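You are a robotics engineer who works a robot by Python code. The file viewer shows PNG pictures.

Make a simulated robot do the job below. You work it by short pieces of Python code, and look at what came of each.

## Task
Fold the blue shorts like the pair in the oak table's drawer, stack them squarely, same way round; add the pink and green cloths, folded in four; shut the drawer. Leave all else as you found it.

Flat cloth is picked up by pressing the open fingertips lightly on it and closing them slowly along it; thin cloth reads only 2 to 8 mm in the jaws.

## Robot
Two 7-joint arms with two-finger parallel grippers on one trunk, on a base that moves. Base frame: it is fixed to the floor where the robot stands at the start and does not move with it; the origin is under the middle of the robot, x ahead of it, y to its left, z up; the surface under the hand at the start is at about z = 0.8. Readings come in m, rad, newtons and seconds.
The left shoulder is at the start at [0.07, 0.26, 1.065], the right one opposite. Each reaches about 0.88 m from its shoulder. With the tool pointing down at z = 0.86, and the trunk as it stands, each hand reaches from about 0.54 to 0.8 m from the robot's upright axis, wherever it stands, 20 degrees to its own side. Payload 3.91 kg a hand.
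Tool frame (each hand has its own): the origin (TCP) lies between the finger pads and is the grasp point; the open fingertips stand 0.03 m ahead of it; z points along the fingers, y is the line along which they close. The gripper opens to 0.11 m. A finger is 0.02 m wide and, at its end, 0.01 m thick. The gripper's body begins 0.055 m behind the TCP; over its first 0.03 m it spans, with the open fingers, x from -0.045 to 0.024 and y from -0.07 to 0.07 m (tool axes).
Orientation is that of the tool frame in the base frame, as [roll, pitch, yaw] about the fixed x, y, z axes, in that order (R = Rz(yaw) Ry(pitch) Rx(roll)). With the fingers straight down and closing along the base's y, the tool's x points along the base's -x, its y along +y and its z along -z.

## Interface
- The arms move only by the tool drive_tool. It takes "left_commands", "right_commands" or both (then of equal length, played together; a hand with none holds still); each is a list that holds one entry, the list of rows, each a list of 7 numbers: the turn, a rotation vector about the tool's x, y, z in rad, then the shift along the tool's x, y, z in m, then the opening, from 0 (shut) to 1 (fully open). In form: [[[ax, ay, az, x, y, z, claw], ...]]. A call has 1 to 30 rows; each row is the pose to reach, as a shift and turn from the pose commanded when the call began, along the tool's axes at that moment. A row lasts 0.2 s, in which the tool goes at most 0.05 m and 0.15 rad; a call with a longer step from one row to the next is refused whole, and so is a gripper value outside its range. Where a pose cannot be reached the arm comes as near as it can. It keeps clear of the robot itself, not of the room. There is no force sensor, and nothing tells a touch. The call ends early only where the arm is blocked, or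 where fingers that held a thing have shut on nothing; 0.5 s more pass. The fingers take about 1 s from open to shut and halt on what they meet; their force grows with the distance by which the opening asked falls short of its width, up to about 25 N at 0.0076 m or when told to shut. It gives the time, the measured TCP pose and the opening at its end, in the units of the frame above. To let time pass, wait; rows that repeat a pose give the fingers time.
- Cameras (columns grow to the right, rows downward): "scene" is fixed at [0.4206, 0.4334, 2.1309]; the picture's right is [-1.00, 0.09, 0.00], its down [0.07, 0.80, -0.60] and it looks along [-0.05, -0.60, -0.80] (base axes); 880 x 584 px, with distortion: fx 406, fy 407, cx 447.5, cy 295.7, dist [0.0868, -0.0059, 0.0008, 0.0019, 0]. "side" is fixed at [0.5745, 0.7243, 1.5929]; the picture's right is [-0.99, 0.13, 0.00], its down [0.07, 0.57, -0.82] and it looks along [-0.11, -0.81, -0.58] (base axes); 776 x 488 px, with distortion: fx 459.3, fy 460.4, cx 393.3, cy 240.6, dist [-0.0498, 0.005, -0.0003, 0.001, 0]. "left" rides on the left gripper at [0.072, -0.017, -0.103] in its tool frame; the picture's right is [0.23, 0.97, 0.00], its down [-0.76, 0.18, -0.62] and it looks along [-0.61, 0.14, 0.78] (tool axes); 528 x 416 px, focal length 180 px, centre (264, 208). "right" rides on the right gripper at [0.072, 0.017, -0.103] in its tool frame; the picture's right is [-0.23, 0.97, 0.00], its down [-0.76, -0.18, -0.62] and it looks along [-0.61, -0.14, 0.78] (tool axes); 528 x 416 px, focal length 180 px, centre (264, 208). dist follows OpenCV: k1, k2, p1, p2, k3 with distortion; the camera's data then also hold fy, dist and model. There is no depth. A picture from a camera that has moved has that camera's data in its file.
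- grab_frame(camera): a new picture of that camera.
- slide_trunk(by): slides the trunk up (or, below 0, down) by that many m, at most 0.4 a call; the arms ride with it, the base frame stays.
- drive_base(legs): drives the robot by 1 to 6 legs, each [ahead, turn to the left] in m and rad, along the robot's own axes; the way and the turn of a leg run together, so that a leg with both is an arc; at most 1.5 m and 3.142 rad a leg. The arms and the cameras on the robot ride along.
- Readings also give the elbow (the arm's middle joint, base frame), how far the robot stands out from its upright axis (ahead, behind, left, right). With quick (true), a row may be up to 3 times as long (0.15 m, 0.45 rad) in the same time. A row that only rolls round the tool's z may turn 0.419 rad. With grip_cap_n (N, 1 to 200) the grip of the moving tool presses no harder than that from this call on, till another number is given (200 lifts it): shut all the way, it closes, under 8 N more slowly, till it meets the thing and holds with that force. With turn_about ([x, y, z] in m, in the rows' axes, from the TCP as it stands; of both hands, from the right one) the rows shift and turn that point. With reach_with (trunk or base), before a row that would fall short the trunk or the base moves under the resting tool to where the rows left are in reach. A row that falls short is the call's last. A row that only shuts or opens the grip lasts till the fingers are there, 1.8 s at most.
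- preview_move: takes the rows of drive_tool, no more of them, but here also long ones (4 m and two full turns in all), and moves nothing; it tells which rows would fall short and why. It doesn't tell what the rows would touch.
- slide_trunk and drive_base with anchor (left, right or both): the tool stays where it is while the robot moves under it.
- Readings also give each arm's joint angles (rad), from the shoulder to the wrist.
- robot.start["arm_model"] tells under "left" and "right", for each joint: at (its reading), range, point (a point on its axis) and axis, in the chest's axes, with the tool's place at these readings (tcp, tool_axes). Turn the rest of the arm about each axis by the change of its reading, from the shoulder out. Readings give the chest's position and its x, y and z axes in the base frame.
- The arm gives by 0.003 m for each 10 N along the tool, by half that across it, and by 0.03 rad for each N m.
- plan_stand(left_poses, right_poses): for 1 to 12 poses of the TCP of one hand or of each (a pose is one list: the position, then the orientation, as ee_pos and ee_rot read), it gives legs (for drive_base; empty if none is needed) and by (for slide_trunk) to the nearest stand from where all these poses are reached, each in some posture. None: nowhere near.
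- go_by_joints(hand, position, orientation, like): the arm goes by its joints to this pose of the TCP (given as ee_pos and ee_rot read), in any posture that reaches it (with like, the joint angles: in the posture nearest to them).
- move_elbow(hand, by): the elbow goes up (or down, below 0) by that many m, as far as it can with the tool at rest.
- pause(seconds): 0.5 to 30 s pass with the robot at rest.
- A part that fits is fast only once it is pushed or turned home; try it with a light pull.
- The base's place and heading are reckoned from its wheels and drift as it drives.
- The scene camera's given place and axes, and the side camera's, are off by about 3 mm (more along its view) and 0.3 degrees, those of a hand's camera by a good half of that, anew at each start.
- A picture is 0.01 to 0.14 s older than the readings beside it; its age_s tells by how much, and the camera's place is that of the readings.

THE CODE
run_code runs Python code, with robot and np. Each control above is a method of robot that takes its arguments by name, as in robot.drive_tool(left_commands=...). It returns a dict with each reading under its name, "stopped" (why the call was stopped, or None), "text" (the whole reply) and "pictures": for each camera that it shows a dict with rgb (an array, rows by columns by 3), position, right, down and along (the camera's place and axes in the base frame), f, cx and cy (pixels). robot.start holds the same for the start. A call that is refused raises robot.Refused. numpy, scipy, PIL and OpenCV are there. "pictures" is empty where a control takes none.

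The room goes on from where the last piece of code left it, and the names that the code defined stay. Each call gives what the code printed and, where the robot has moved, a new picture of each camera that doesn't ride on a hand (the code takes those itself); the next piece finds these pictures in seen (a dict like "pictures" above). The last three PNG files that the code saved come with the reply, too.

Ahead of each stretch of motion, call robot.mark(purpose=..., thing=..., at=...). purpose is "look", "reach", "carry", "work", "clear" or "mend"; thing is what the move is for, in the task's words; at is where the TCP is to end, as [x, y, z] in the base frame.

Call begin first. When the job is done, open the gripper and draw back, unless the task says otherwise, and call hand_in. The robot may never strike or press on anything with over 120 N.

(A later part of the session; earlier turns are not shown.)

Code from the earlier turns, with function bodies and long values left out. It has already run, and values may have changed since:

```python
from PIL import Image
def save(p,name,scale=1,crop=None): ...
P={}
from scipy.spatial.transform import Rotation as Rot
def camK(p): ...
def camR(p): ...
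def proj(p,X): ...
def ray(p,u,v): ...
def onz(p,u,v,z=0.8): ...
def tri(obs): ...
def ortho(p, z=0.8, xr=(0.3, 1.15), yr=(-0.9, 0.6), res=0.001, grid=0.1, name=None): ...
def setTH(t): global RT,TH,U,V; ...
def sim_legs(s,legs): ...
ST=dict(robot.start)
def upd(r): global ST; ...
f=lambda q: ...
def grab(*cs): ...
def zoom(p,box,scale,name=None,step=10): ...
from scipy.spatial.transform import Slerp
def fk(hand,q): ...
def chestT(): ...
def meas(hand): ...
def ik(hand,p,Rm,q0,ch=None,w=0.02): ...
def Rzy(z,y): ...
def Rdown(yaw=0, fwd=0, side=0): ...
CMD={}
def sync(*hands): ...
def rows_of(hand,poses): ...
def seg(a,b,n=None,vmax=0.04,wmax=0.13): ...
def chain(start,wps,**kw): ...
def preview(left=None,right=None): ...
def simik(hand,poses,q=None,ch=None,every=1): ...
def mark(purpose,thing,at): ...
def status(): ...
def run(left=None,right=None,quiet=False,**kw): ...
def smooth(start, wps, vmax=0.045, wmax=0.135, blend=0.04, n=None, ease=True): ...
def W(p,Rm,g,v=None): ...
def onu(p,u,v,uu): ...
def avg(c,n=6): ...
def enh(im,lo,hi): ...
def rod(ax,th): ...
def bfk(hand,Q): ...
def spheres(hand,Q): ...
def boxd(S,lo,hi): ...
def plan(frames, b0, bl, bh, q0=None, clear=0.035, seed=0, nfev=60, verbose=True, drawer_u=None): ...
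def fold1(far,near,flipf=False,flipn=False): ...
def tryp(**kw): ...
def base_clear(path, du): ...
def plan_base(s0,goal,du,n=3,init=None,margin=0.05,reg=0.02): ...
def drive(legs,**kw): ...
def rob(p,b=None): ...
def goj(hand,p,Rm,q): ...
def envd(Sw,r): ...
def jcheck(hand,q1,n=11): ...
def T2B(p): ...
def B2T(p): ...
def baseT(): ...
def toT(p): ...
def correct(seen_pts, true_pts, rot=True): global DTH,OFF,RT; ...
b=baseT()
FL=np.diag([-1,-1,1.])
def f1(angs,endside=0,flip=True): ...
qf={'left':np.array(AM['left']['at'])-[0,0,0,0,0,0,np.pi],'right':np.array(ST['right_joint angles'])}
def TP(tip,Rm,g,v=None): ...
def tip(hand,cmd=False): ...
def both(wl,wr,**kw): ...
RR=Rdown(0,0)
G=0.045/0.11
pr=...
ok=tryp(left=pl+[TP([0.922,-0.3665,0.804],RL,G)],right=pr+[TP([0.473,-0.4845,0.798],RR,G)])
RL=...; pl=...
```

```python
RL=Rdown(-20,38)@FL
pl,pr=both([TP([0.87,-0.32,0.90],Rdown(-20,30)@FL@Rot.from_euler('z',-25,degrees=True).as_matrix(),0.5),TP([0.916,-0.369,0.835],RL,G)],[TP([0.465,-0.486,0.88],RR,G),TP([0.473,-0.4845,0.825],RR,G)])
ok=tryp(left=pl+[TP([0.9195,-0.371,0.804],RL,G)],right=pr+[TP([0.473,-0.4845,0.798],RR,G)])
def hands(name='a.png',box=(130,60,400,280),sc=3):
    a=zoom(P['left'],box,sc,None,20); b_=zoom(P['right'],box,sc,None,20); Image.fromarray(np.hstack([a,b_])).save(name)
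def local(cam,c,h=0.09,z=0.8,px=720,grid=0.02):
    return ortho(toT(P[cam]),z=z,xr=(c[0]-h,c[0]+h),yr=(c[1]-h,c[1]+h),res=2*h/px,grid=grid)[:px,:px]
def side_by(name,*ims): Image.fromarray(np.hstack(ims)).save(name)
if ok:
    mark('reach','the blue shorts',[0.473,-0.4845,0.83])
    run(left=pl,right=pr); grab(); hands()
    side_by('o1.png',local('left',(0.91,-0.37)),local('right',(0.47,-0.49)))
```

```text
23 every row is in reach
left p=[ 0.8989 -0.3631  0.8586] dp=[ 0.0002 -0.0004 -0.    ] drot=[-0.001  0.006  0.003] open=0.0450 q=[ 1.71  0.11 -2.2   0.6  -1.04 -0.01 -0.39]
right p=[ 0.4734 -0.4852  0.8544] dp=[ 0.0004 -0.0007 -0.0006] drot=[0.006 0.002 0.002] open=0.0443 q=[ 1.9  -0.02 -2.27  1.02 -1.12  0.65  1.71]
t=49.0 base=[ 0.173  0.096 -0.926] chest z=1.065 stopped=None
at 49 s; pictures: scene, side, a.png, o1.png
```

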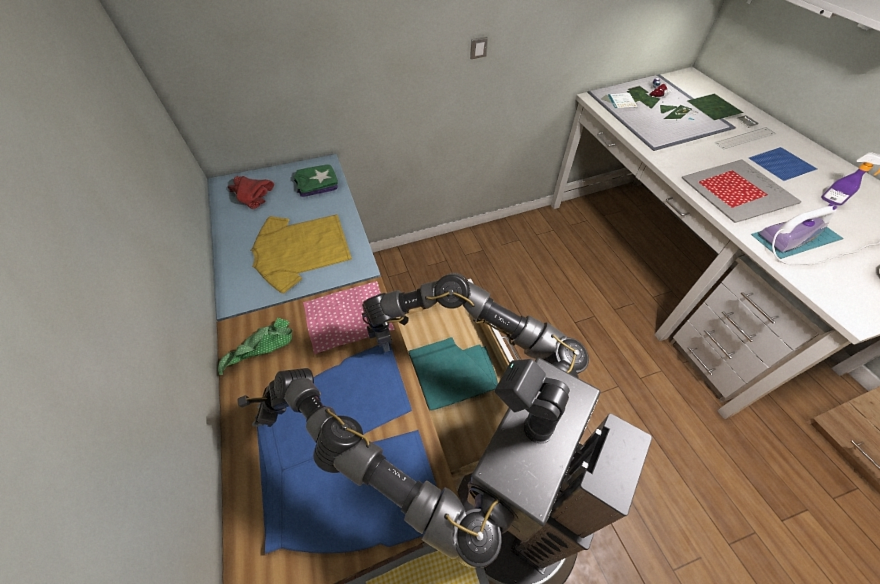

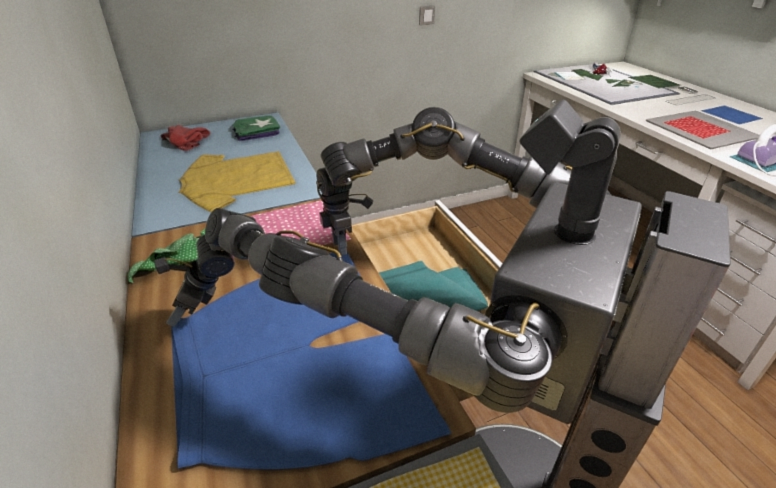

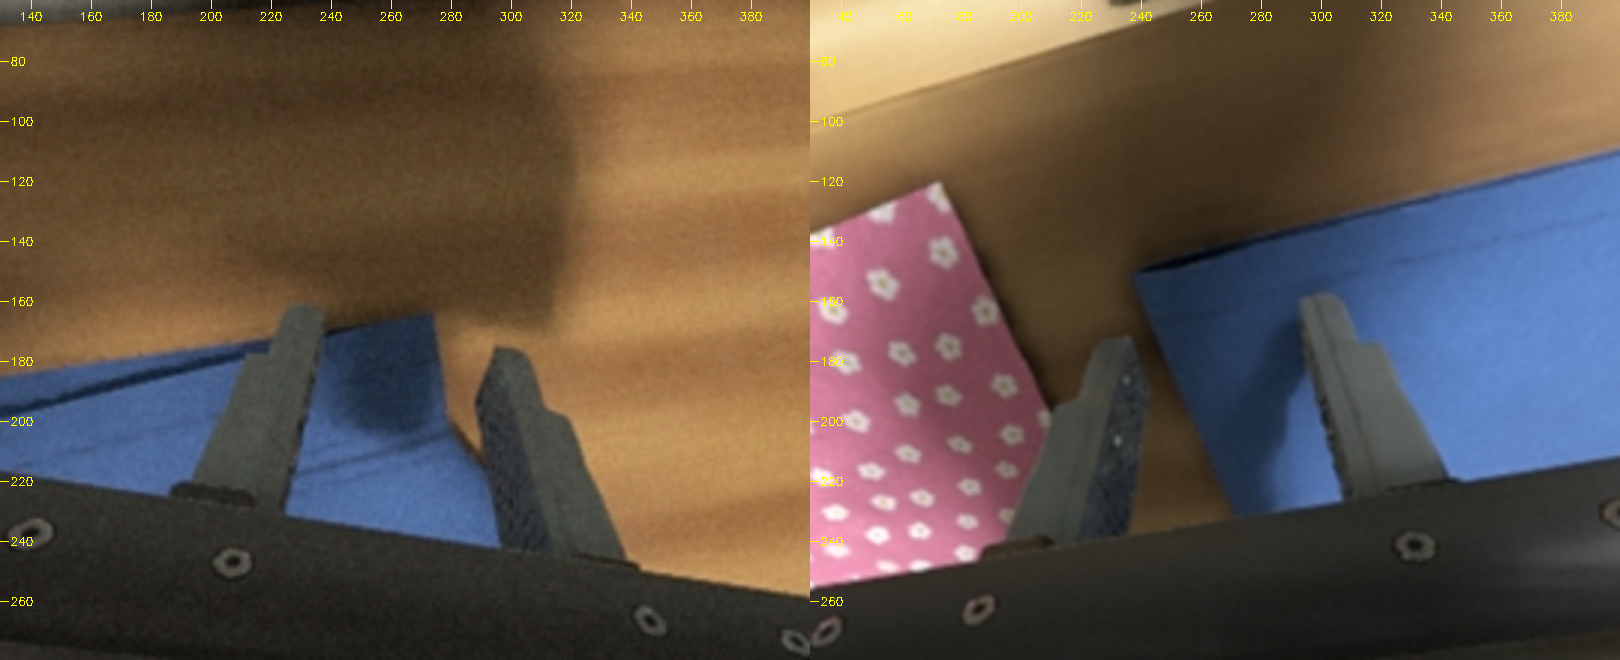

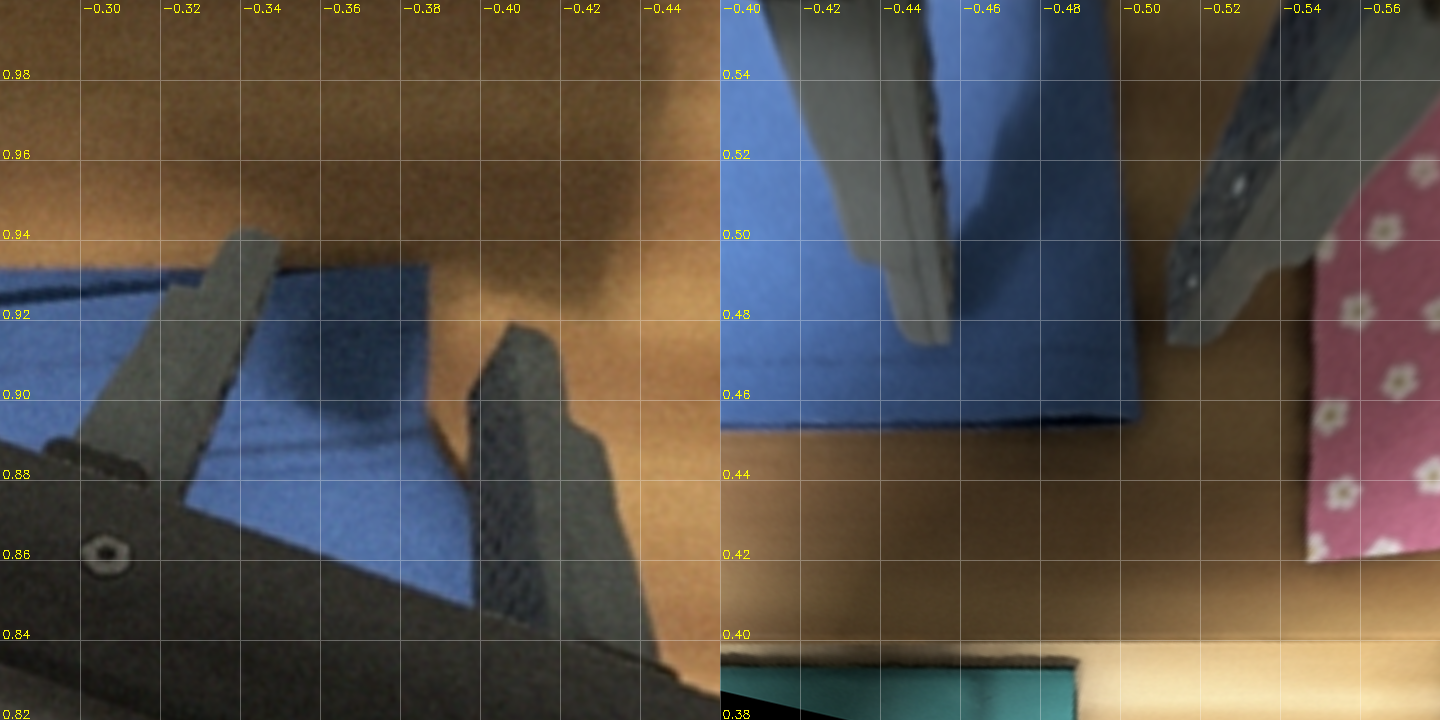

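```python
pl,pr=both([TP([0.917,-0.370,0.8045],RL,G)],[TP([0.473,-0.484,0.7985],RR,G)],vmax=0.009,blend=0.008)
run(left=pl,right=pr); print(tip('left'),tip('right')); grab('left','right'); hands()
```

```text
left p=[ 0.8992 -0.363   0.8324] dp=[-0.0004  0.0007  0.0043] drot=[-0.004 -0.003  0.007] open=0.0450 q=[ 1.65  0.11 -2.14  0.55 -1.02 -0.08 -0.43]
right p=[ 0.4728 -0.4842  0.8323] dp=[-0.0002 -0.0002  0.0038] drot=[ 0.007 -0.002  0.002] open=0.0441 q=[ 1.84 -0.01 -2.22  1.   -1.14  0.58  1.69]
t=50.4 base=[ 0.173  0.096 -0.926] chest z=1.065 stopped=None
[ 0.9167 -0.3693  0.8088] [ 0.4729 -0.484   0.8023]
at 50 s; pictures: scene, side, a.png
```

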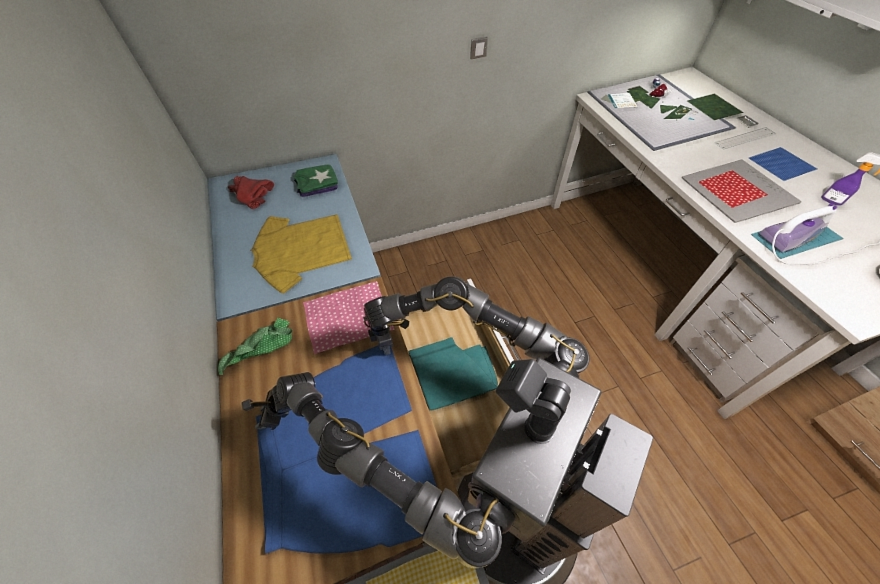

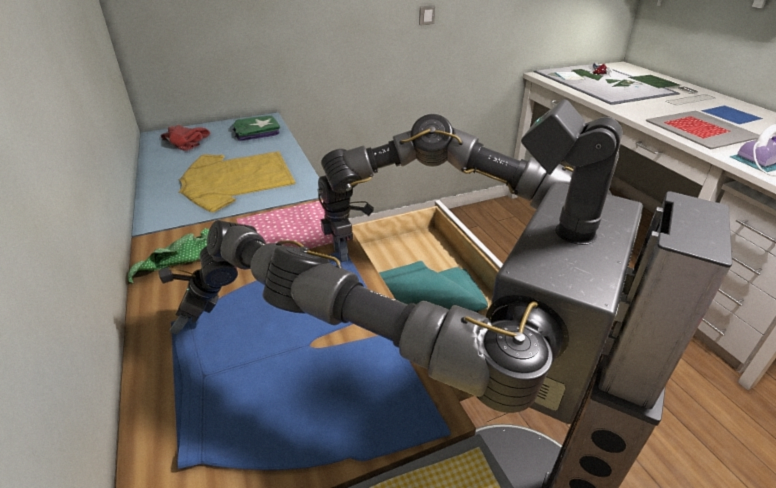

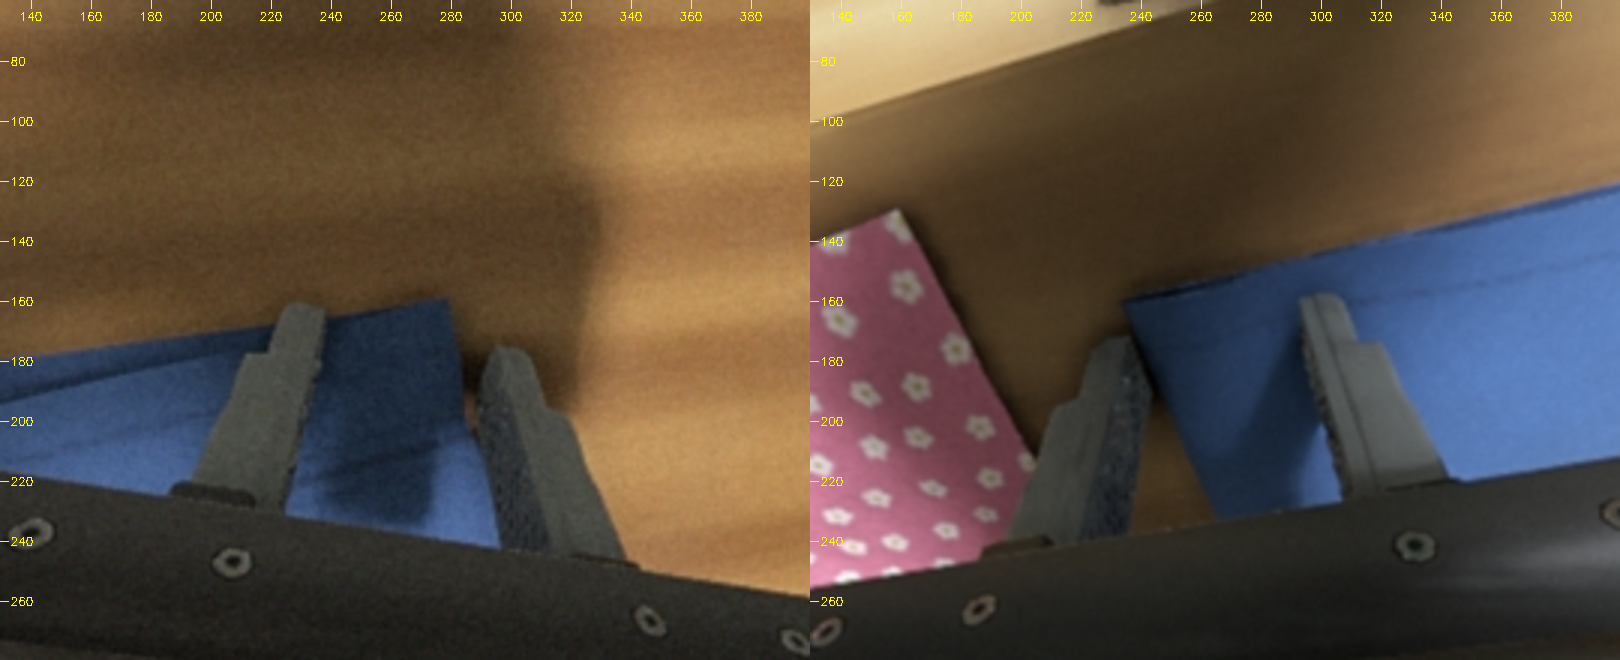

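```python
def pinch_rows(hand,shift,dz=0.0,n=8,start=None):
    p,Rm,g=start or CMD[hand]; out=[]
    for k in range(1,n+1):
        f=k/n; out.append([p+np.array(shift)*f+[0,0,dz*min(1,k/1.)],Rm,g*(1-f)])
    return out+[out[-1]]
mark('work','the blue shorts',[0.473,-0.466,0.83])
run(left=pinch_rows('left',0.018*np.array([0.342,0.94,0]),0.002),right=pinch_rows('right',[0,0.018,0],0.002))
grab('left','right'); hands()
```

```text
left p=[ 0.9041 -0.3479  0.8326] dp=[-0.0017 -0.0011  0.0025] drot=[-0.004 -0.004 -0.002] open=0.0080 q=[ 1.68  0.19 -2.12  0.71 -1.02 -0.14 -0.4 ]
right p=[ 0.473  -0.4665  0.8329] dp=[ 0.     -0.0005  0.0024] drot=[ 0.    -0.009 -0.003] open=0.0047 q=[ 1.86  0.01 -2.17  1.09 -1.15  0.52  1.75]
t=52.6 base=[ 0.173  0.096 -0.926] chest z=1.065 stopped=None
at 53 s; pictures: scene, side, a.png
```

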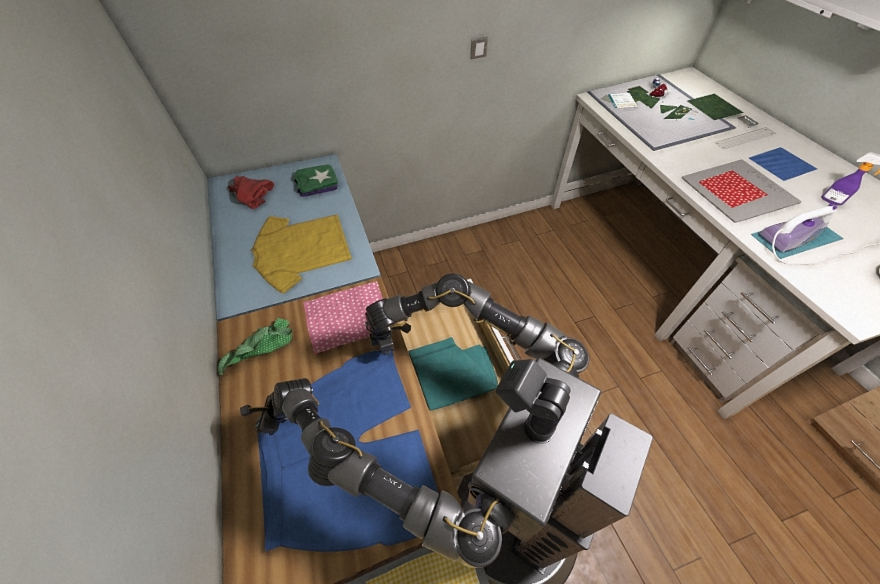

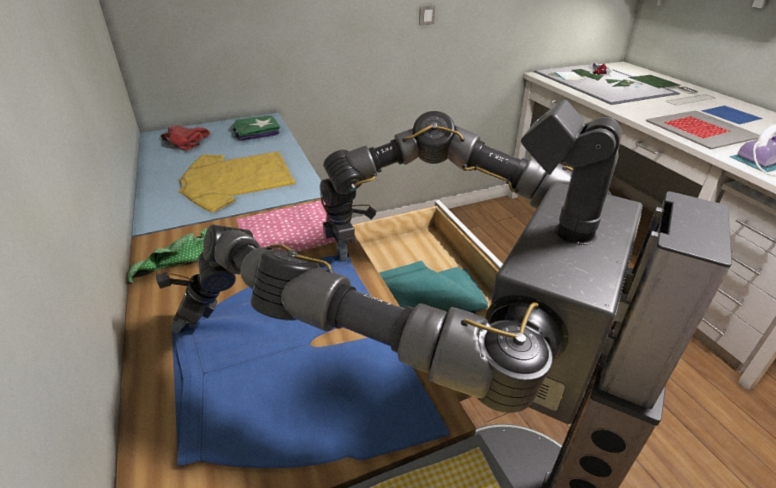

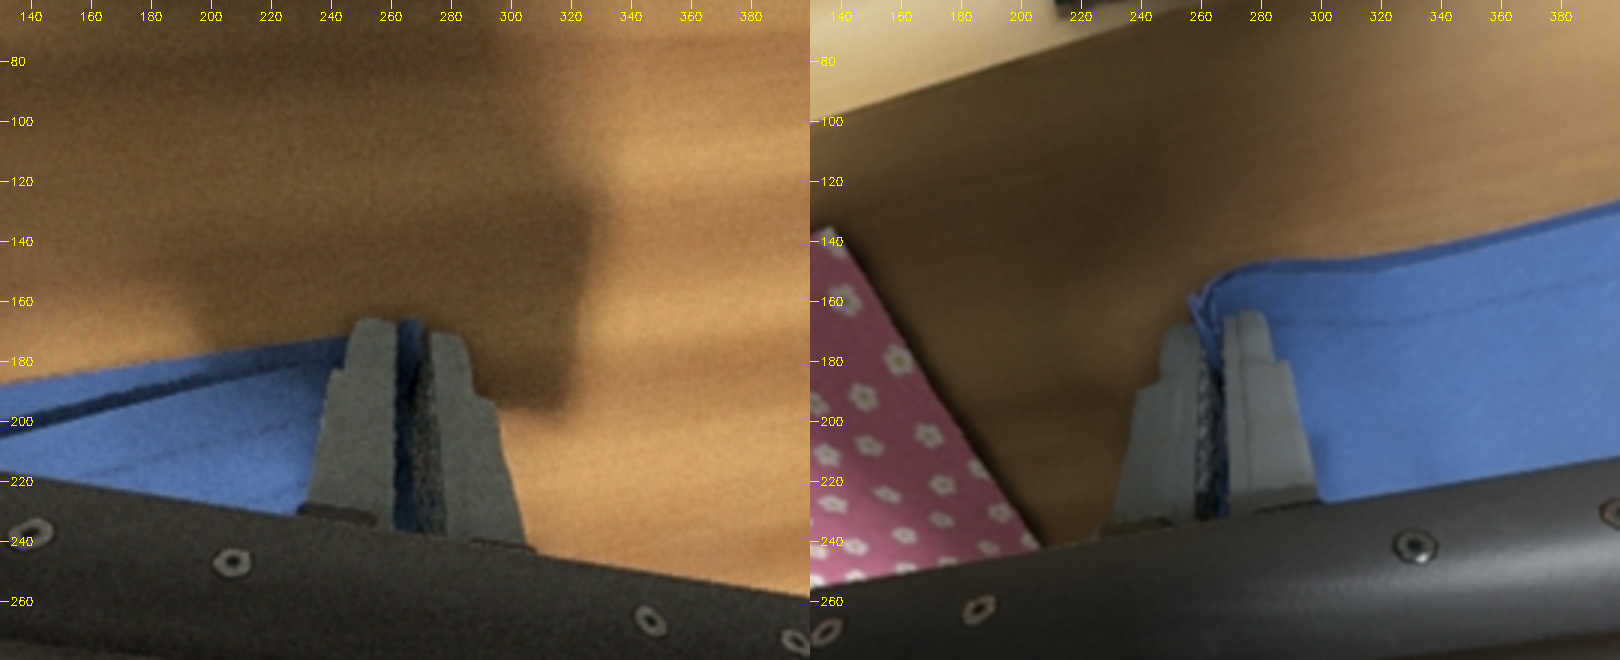

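```python
def tops(name='o1.png',xr=(0.35,1.05),yr=(-0.6,0.2),z=0.803,res=0.001,grid=0.05,src=None):
    src=src or seen
    side_by(name,ortho(toT(src['scene']),z=z,xr=xr,yr=yr,res=res,grid=grid),ortho(toT(src['side']),z=z,xr=xr,yr=yr,res=res,grid=grid))
tops()
print(tip('left'),tip('right'))
def arc(hand,uu,v0,v1,h,z0,z1,Rs,ts):
    return [TP([uu(t) if callable(uu) else uu,(v0+v1)/2-(v1-v0)/2*np.cos(np.pi*t)*0.6-(v1-v0)/2*(1-2*t)*0.4,z0+(z1-z0)*t+h*np.sin(np.pi*t)],Rs(t),0) for t in ts]
def slerp(A,B,t): return Slerp([0,1],Rot.from_matrix([A,B]))(np.clip(t,0,1)).as_matrix()
RL2=Rdown(-12,40)@FL; RR2=Rdown(0,15)
ts=[0.1,0.2,0.3,0.4,0.5]
wl=arc('left',0.918,-0.354,-0.02,0.135,0.809,0.812,lambda t:slerp(RL,RL2,2*t),ts)
wr=arc('right',lambda t:0.473+0.012*np.sin(np.pi*t),-0.466,0.09,0.235,0.803,0.81,lambda t:slerp(RR,RR2,2*t),ts)
pl,pr=both(wl,wr,vmax=0.025,blend=0.025)
tryp(left=pl,right=pr)
print([round(np.linalg.norm((a[0]+0.03*a[1][:,2])-(c[0]+0.03*c[1][:,2])),3) for a,c in zip(pl,pr)])
```

```text
[ 0.9215 -0.3543  0.809 ] [ 0.4733 -0.4665  0.8029]
18 every row is in reach
[np.float64(0.464), np.float64(0.461), np.float64(0.458), np.float64(0.455), np.float64(0.452), np.float64(0.45), np.float64(0.449), np.float64(0.448), np.float64(0.447), np.float64(0.446), np.float64(0.446), np.float64(0.445), np.float64(0.444), np.float64(0.444), np.float64(0.444), np.float64(0.443), np.float64(0.443), np.float64(0.444)]
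at 53 s; pictures: scene, side, o1.png
```

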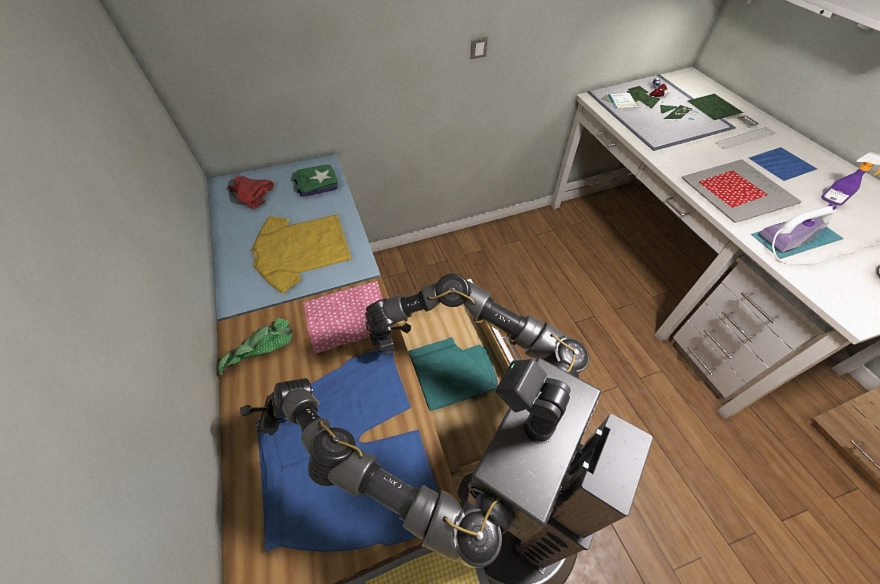

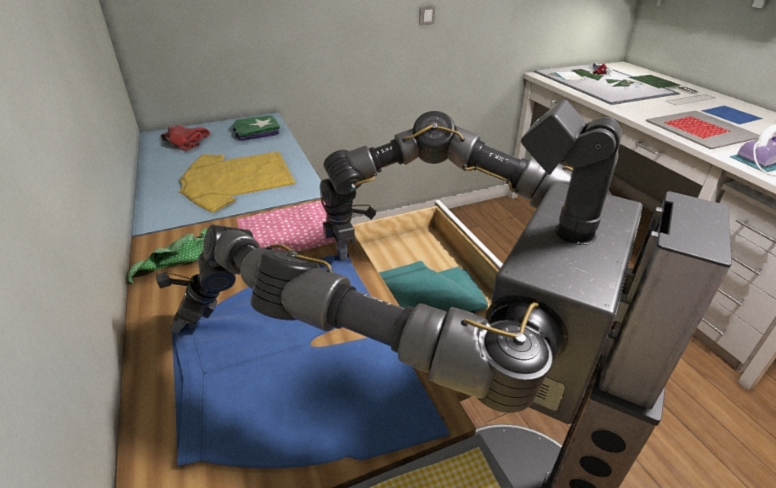

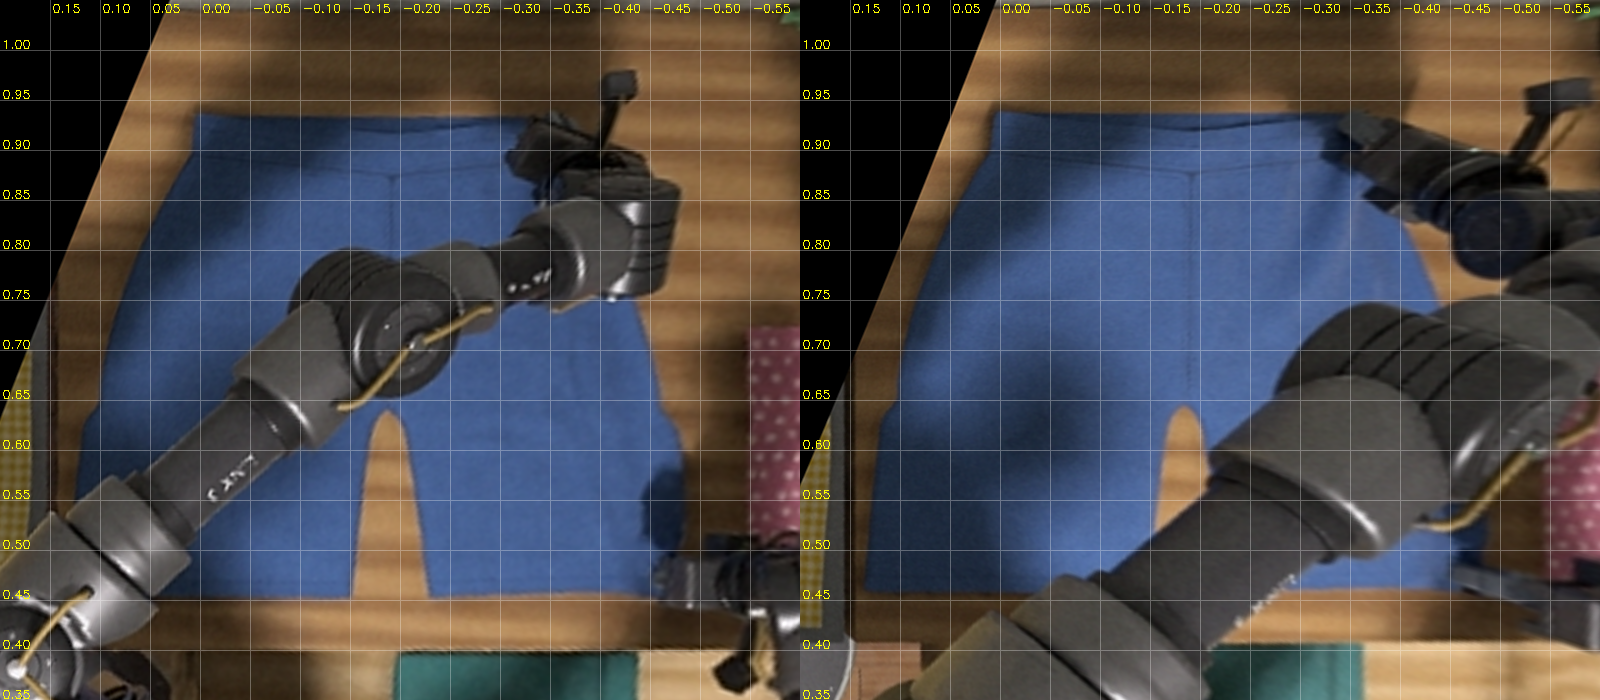

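```python
mark('work','the blue shorts',[0.485,-0.188,1.07])
run(left=pl,right=pr); grab('left','right'); hands(box=(60,20,460,300),sc=2)
```

```text
left p=[ 0.8991 -0.1832  0.9679] dp=[ 0.     -0.0002 -0.0006] drot=[0.    0.    0.002] open=0.0076 q=[ 2.11  0.58 -2.15  1.53 -1.34 -0.24  0.01]
right p=[ 0.4779 -0.1886  1.0702] dp=[ 0.0007 -0.0006 -0.0003] drot=[ 0.002 -0.    -0.001] open=0.0046 q=[ 2.32 -0.   -1.58  1.76 -1.2   0.52  2.58]
t=56.8 base=[ 0.173  0.096 -0.926] chest z=1.065 stopped=None
at 58 s; pictures: scene, side, a.png
```

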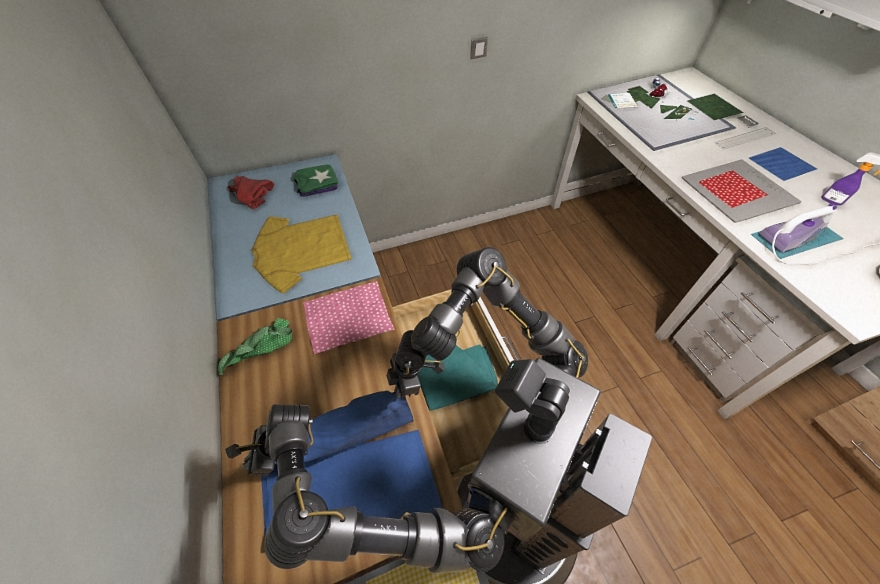

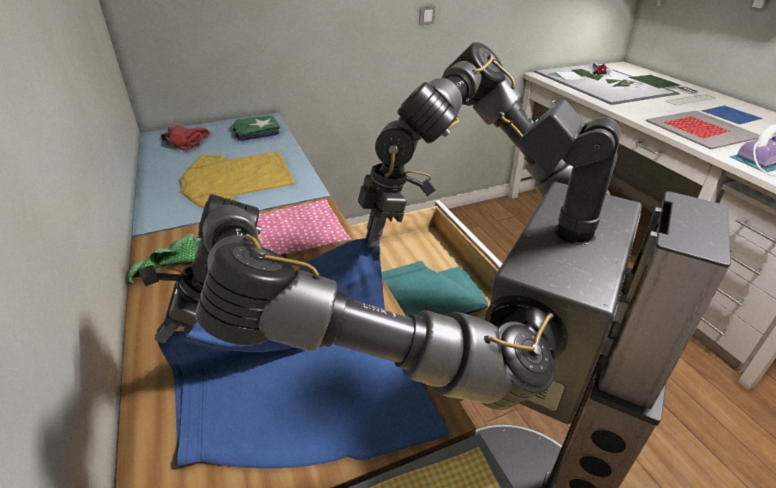

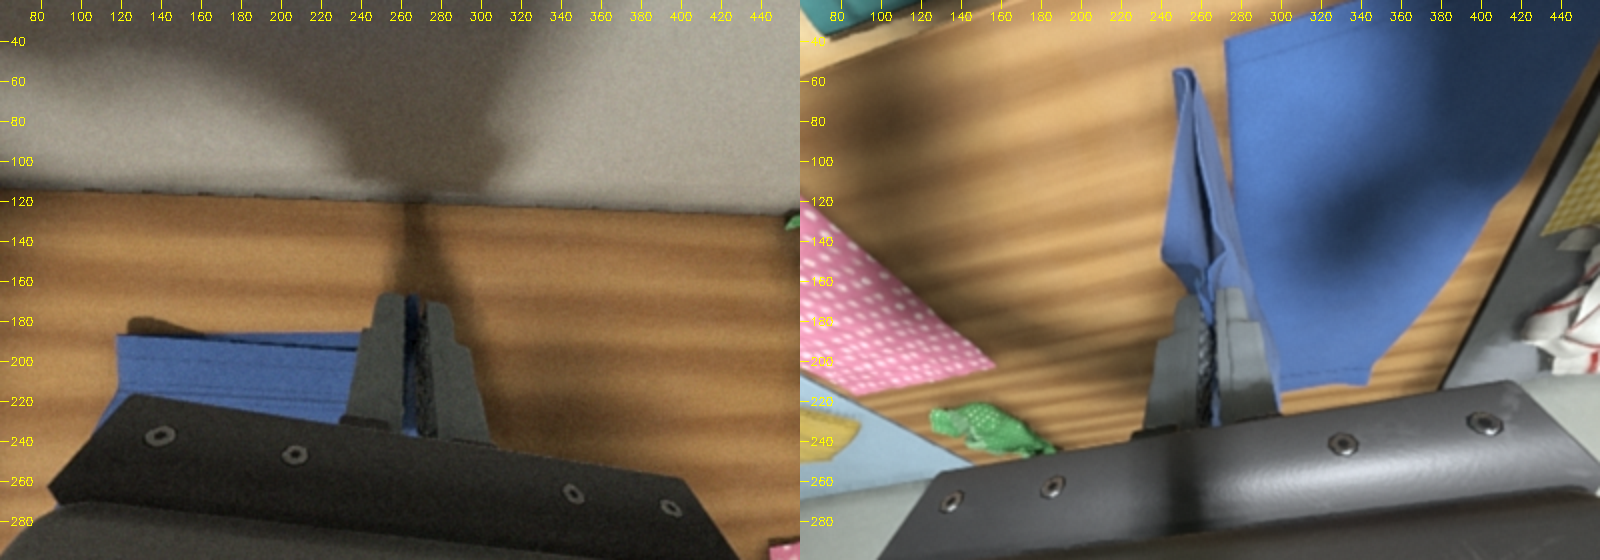

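```python
def chest_of(b,z=1.065): return np.array([b[0],b[1],z]),Rot.from_euler('z',b[2]).as_matrix()
def gap(ql,qr):
    _,_,A,r=spheres('left',np.array(ql)); _,_,B,_=spheres('right',np.array(qr))
    return (np.linalg.norm(A[:,None]-B[None],axis=-1)-r[:,None]-r[None]).min()
def sim2(seq,ql=None,qr=None,every=1):
    ql=np.array(ST['left_joint angles']) if ql is None else ql; qr=np.array(ST['right_joint angles']) if qr is None else qr
    for i,(a,c,ch) in enumerate(seq):
        ql,e1,_=ik('left',a[0],a[1],ql,ch); qr,e2,_=ik('right',c[0],c[1],qr,ch)
        if i%every==0 or i==len(seq)-1: print(i,'L',np.round(ql,2),'%.3f'%e1,'R',np.round(qr,2),'%.3f'%e2,'gap %.3f'%gap(ql,qr))
    return ql,qr
RL3=Rdown(-10,36,-14)@FL; RR3=Rdown(-8,33,-5)
fl=lambda ts:arc('left',0.918,-0.354,-0.024,0.135,0.809,0.812,lambda t:slerp(RL2,RL3,(t-0.5)*6),ts)
fr_=lambda ts:arc('right',lambda t:0.473+0.012*np.sin(np.pi*t),-0.466,0.092,0.235,0.803,0.812,lambda t:slerp(RR2,RR3,(t-0.5)*2),ts)
b=baseT(); leg=[-0.19,0.08]; path=sim_legs(b,[leg])
seq=[(a,c,chest_of(b)) for a,c in zip(fl([0.55,0.6,0.65]),fr_([0.55,0.6,0.65]))]
seq+=[(seq[-1][0],seq[-1][1],chest_of(p_)) for p_ in path[9::10]]
tt=[0.7,0.75,0.8,0.85,0.9,0.95,1]
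seq+=[(a,c,chest_of(path[-1])) for a,c in zip(fl(tt),fr_(tt))]
sim2(seq);
```

```text
0 L [ 2.14  0.7  -2.14  1.65 -1.31 -0.27  0.01] 0.000 R [ 2.34 -0.06 -1.52  1.83 -1.19  0.47  2.74] 0.000 gap 0.193
1 L [ 2.17  0.82 -2.13  1.75 -1.26 -0.28 -0.03] 0.000 R [ 2.35 -0.12 -1.47  1.88 -1.19  0.41  2.87] 0.000 gap 0.165
2 L [ 2.18  0.93 -2.12  1.82 -1.21 -0.3  -0.08] 0.000 R [ 2.23 -0.22 -1.3   1.9  -1.39  0.28  2.97] 0.000 gap 0.130
3 L [ 2.12  0.84 -2.11  1.64 -1.14 -0.25 -0.16] 0.000 R [ 2.21 -0.18 -1.36  1.83 -1.38  0.27  2.85] 0.000 gap 0.160
4 L [ 2.06  0.73 -2.11  1.45 -1.07 -0.19 -0.25] 0.000 R [ 2.18 -0.15 -1.41  1.74 -1.38  0.27  2.74] 0.000 gap 0.183
5 L [ 2.    0.62 -2.11  1.22 -1.02 -0.11 -0.34] 0.000 R [ 2.16 -0.13 -1.47  1.63 -1.37  0.27  2.62] 0.000 gap 0.195
6 L [ 1.93  0.48 -2.13  0.93 -0.97  0.01 -0.44] 0.000 R [ 2.15 -0.11 -1.52  1.52 -1.35  0.28  2.49] 0.000 gap 0.183
7 L [ 1.82  0.24 -2.23  0.42 -0.93  0.27 -0.58] 0.000 R [ 2.14 -0.11 -1.58  1.38 -1.34  0.3   2.37] 0.000 gap 0.107
8 L [ 1.83  0.39 -2.06  0.65 -0.95  0.09 -0.61] 0.000 R [ 2.11 -0.15 -1.55  1.49 -1.33  0.21  2.52] 0.000 gap 0.138
9 L [ 1.84  0.48 -2.04  0.79 -0.94  0.01 -0.58] 0.000 R [ 2.08 -0.19 -1.54  1.58 -1.32  0.12  2.65] 0.000 gap 0.147
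10 L [ 1.83  0.54 -2.03  0.9  -0.92 -0.04 -0.56] 0.000 R [ 2.05 -0.24 -1.55  1.65 -1.31  0.02  2.78] 0.000 gap 0.147
11 L [ 1.81  0.6  -2.02  0.98 -0.9  -0.08 -0.55] 0.000 R [ 2.02 -0.31 -1.58  1.7  -1.3  -0.08  2.89] 0.000 gap 0.141
12 L [ 1.79  0.64 -2.03  1.04 -0.87 -0.12 -0.54] 0.000 R [ 1.91 -0.37 -1.57  1.72 -1.37 -0.22  2.97] 0.001 gap 0.135
13 L [ 1.76  0.67 -2.03  1.07 -0.83 -0.14 -0.54] 0.000 R [ 1.75 -0.37 -1.56  1.75 -1.44 -0.38  2.97] 0.018 gap 0.140
14 L [ 1.73  0.69 -2.04  1.1  -0.79 -0.17 -0.54] 0.000 R [ 1.63 -0.37 -1.6   1.76 -1.44 -0.53  2.97] 0.031 gap 0.143
at 58 s; pictures: none, as the robot has not moved
```

```python
RR3=Rdown(14,32,-10); RL3=Rdown(-10,38,-16)@FL
leg=[-0.18,0.08]; path=sim_legs(b,[leg])
seq=[(a,c,chest_of(b)) for a,c in zip(fl([0.55,0.6,0.67]),fr_([0.55,0.6,0.67]))]
seq+=[(seq[-1][0],seq[-1][1],chest_of(p_)) for p_ in path[9::10]]
seq+=[(a,c,chest_of(path[-1])) for a,c in zip(fl(tt),fr_(tt))]
ql,qr=sim2(seq,every=2)
pl,pr=both(fl([0.58,0.67]),fr_([0.58,0.67]),vmax=0.025,blend=0.025)
if tryp(left=pl,right=pr):
    mark('work','the blue shorts',[0.46,0.09,0.84])
    if run(left=pl,right=pr):
        drive([leg],anchor='both')
grab('left','right'); hands(box=(60,20,460,300),sc=2); tops()
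```

```text
0 L [ 2.15  0.71 -2.14  1.67 -1.3  -0.28  0.01] 0.000 R [ 2.33 -0.05 -1.52  1.83 -1.19  0.47  2.7 ] 0.000 gap 0.194
2 L [ 2.18  1.01 -2.12  1.88 -1.15 -0.35 -0.12] 0.000 R [ 2.36 -0.2  -1.43  1.95 -1.15  0.31  2.94] 0.000 gap 0.115
4 L [ 2.07  0.81 -2.11  1.55 -1.02 -0.25 -0.26] 0.000 R [ 2.3  -0.14 -1.55  1.81 -1.14  0.32  2.74] 0.000 gap 0.175
6 L [ 1.95  0.59 -2.11  1.12 -0.92 -0.09 -0.41] 0.000 R [ 2.25 -0.11 -1.67  1.63 -1.13  0.35  2.53] 0.000 gap 0.203
8 L [ 1.89  0.48 -2.12  0.89 -0.87  0.02 -0.5 ] 0.000 R [ 2.22 -0.12 -1.7   1.57 -1.11  0.31  2.48] 0.000 gap 0.178
10 L [ 1.88  0.61 -2.12  1.07 -0.83 -0.08 -0.47] 0.000 R [ 2.16 -0.21 -1.69  1.72 -1.07  0.1   2.65] 0.000 gap 0.162
12 L [ 1.84  0.69 -2.13  1.17 -0.77 -0.15 -0.47] 0.000 R [ 2.08 -0.33 -1.75  1.81 -1.04 -0.13  2.78] 0.000 gap 0.152
14 L [ 1.78  0.74 -2.14  1.22 -0.7  -0.2  -0.48] 0.000 R [ 1.59 -0.37 -1.56  1.8  -1.44 -0.55  2.66] 0.008 gap 0.145
8 every row is in reach
left p=[ 0.9018 -0.1058  0.9499] dp=[-0.0002 -0.0009 -0.    ] drot=[ 0.004 -0.003  0.002] open=0.0078 q=[ 2.17  1.   -2.1   1.86 -1.15 -0.35 -0.13]
right p=[ 0.4731 -0.0635  1.0392] dp=[ 0.0006 -0.0003 -0.0001] drot=[0.002 0.004 0.003] open=0.0046 q=[ 2.34 -0.2  -1.42  1.93 -1.17  0.31  2.92]
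t=60.5 base=[ 0.173  0.096 -0.926] chest z=1.065 stopped=None
left p=[ 0.9033 -0.1074  0.9495] dp=[ 0.0014 -0.0025 -0.0004] drot=[-0.001 -0.004  0.   ] open=0.0078 q=[ 1.87  0.42 -2.13  0.78 -0.87  0.06 -0.52]
right p=[ 0.4744 -0.066   1.0393] dp=[ 0.0019 -0.0028  0.    ] drot=[ 0.004  0.002 -0.002] open=0.0046 q=[ 2.22 -0.1  -1.72  1.5  -1.13  0.38  2.41]
t=65.2 base=[ 0.057  0.238 -0.845] chest z=1.065 stopped=None
at 66 s; pictures: scene, side, a.png, o1.png
```

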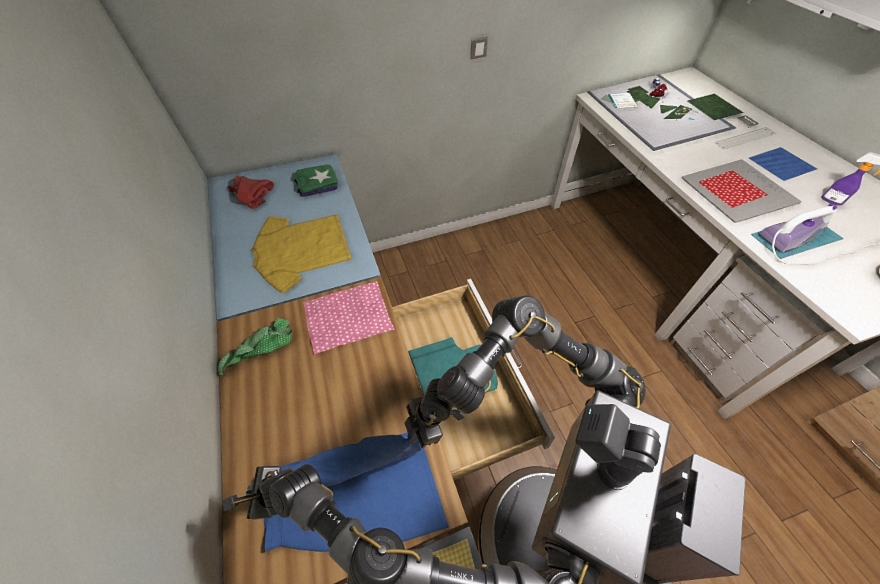

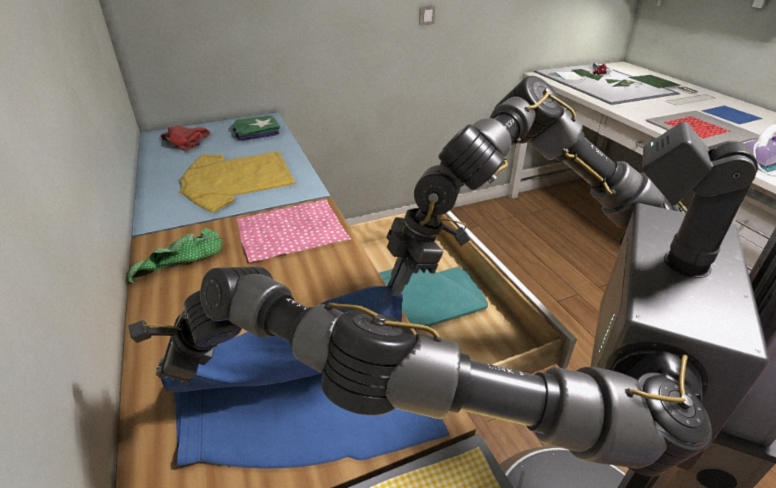

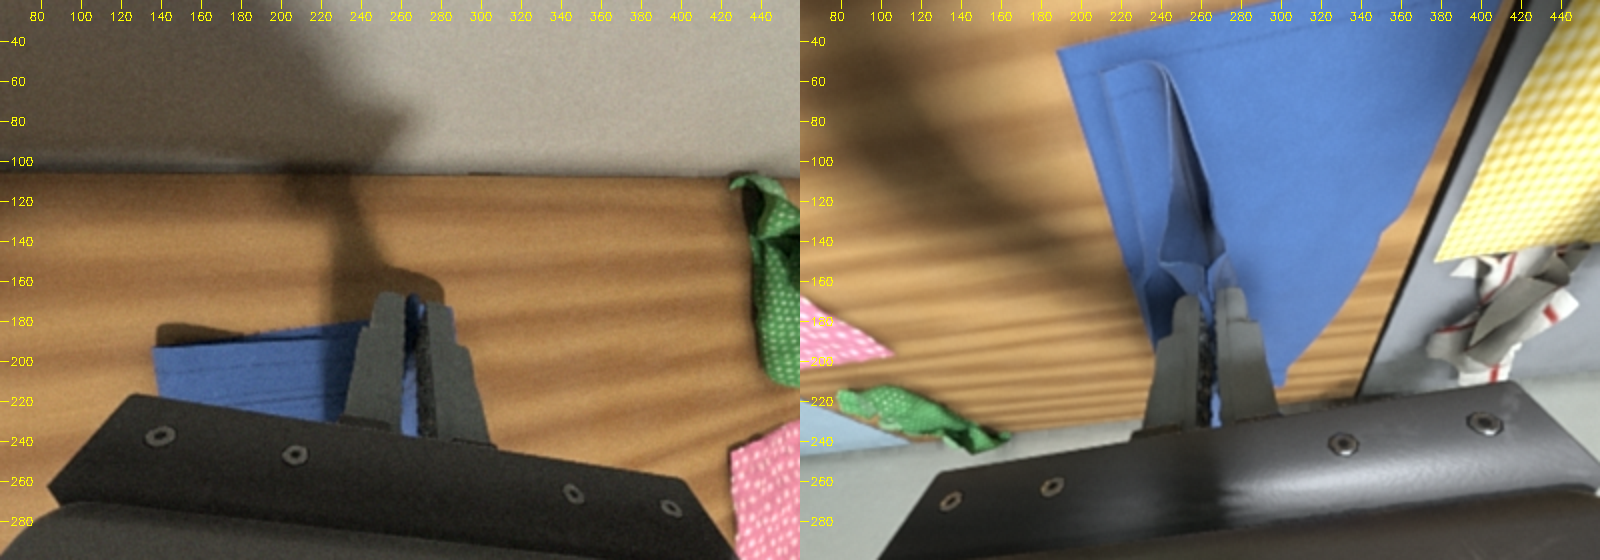

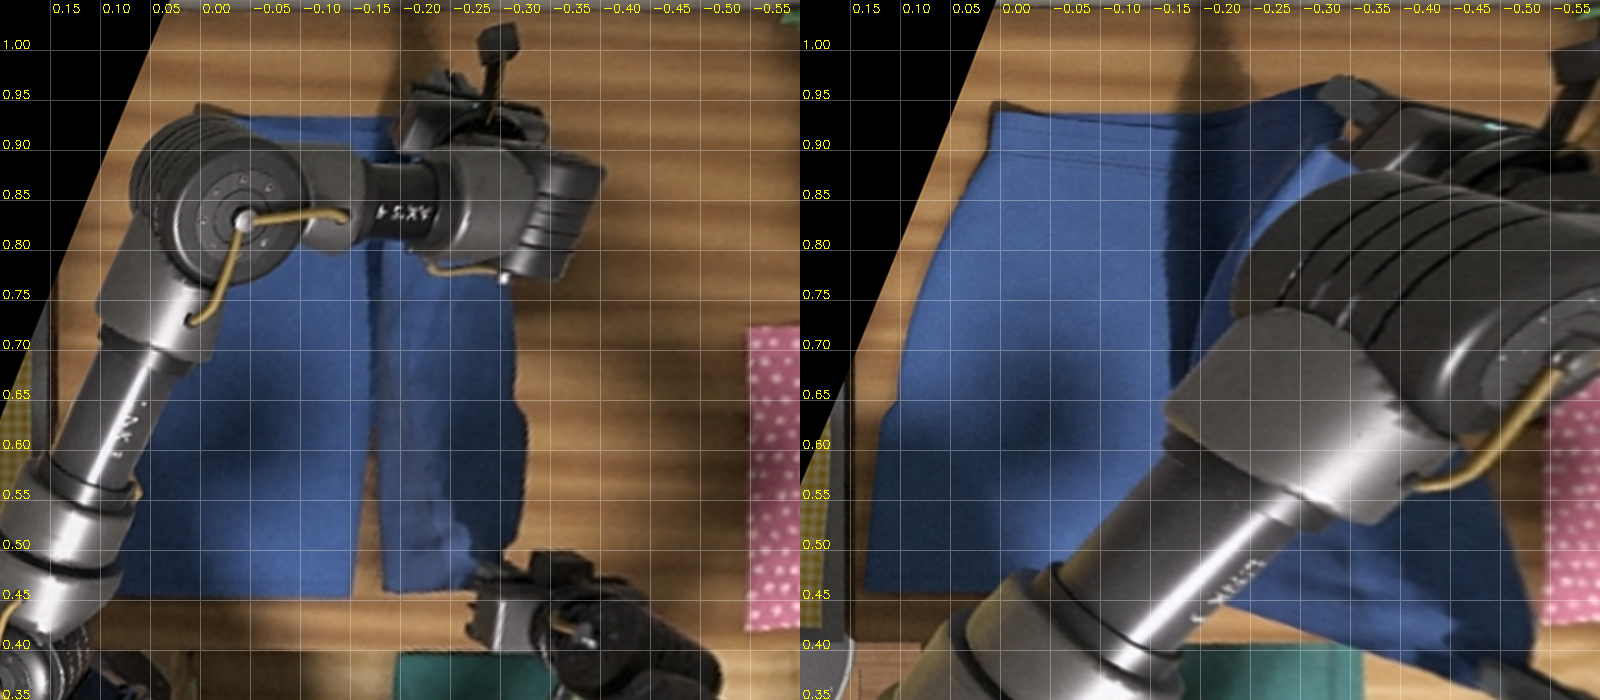

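```python
def tops(name='o1.png',xr=(0.35,1.05),yr=(-0.6,0.2),z=0.803,res=0.001,grid=0.05,cams=('scene','side')):
    grab(*cams); side_by(name,*[ortho(toT(P[c]),z=z,xr=xr,yr=yr,res=res,grid=grid) for c in cams])
tops(); tops('o2.png',cams=('left','right'))
```

```text
at 66 s; pictures: o1.png, o2.png
```

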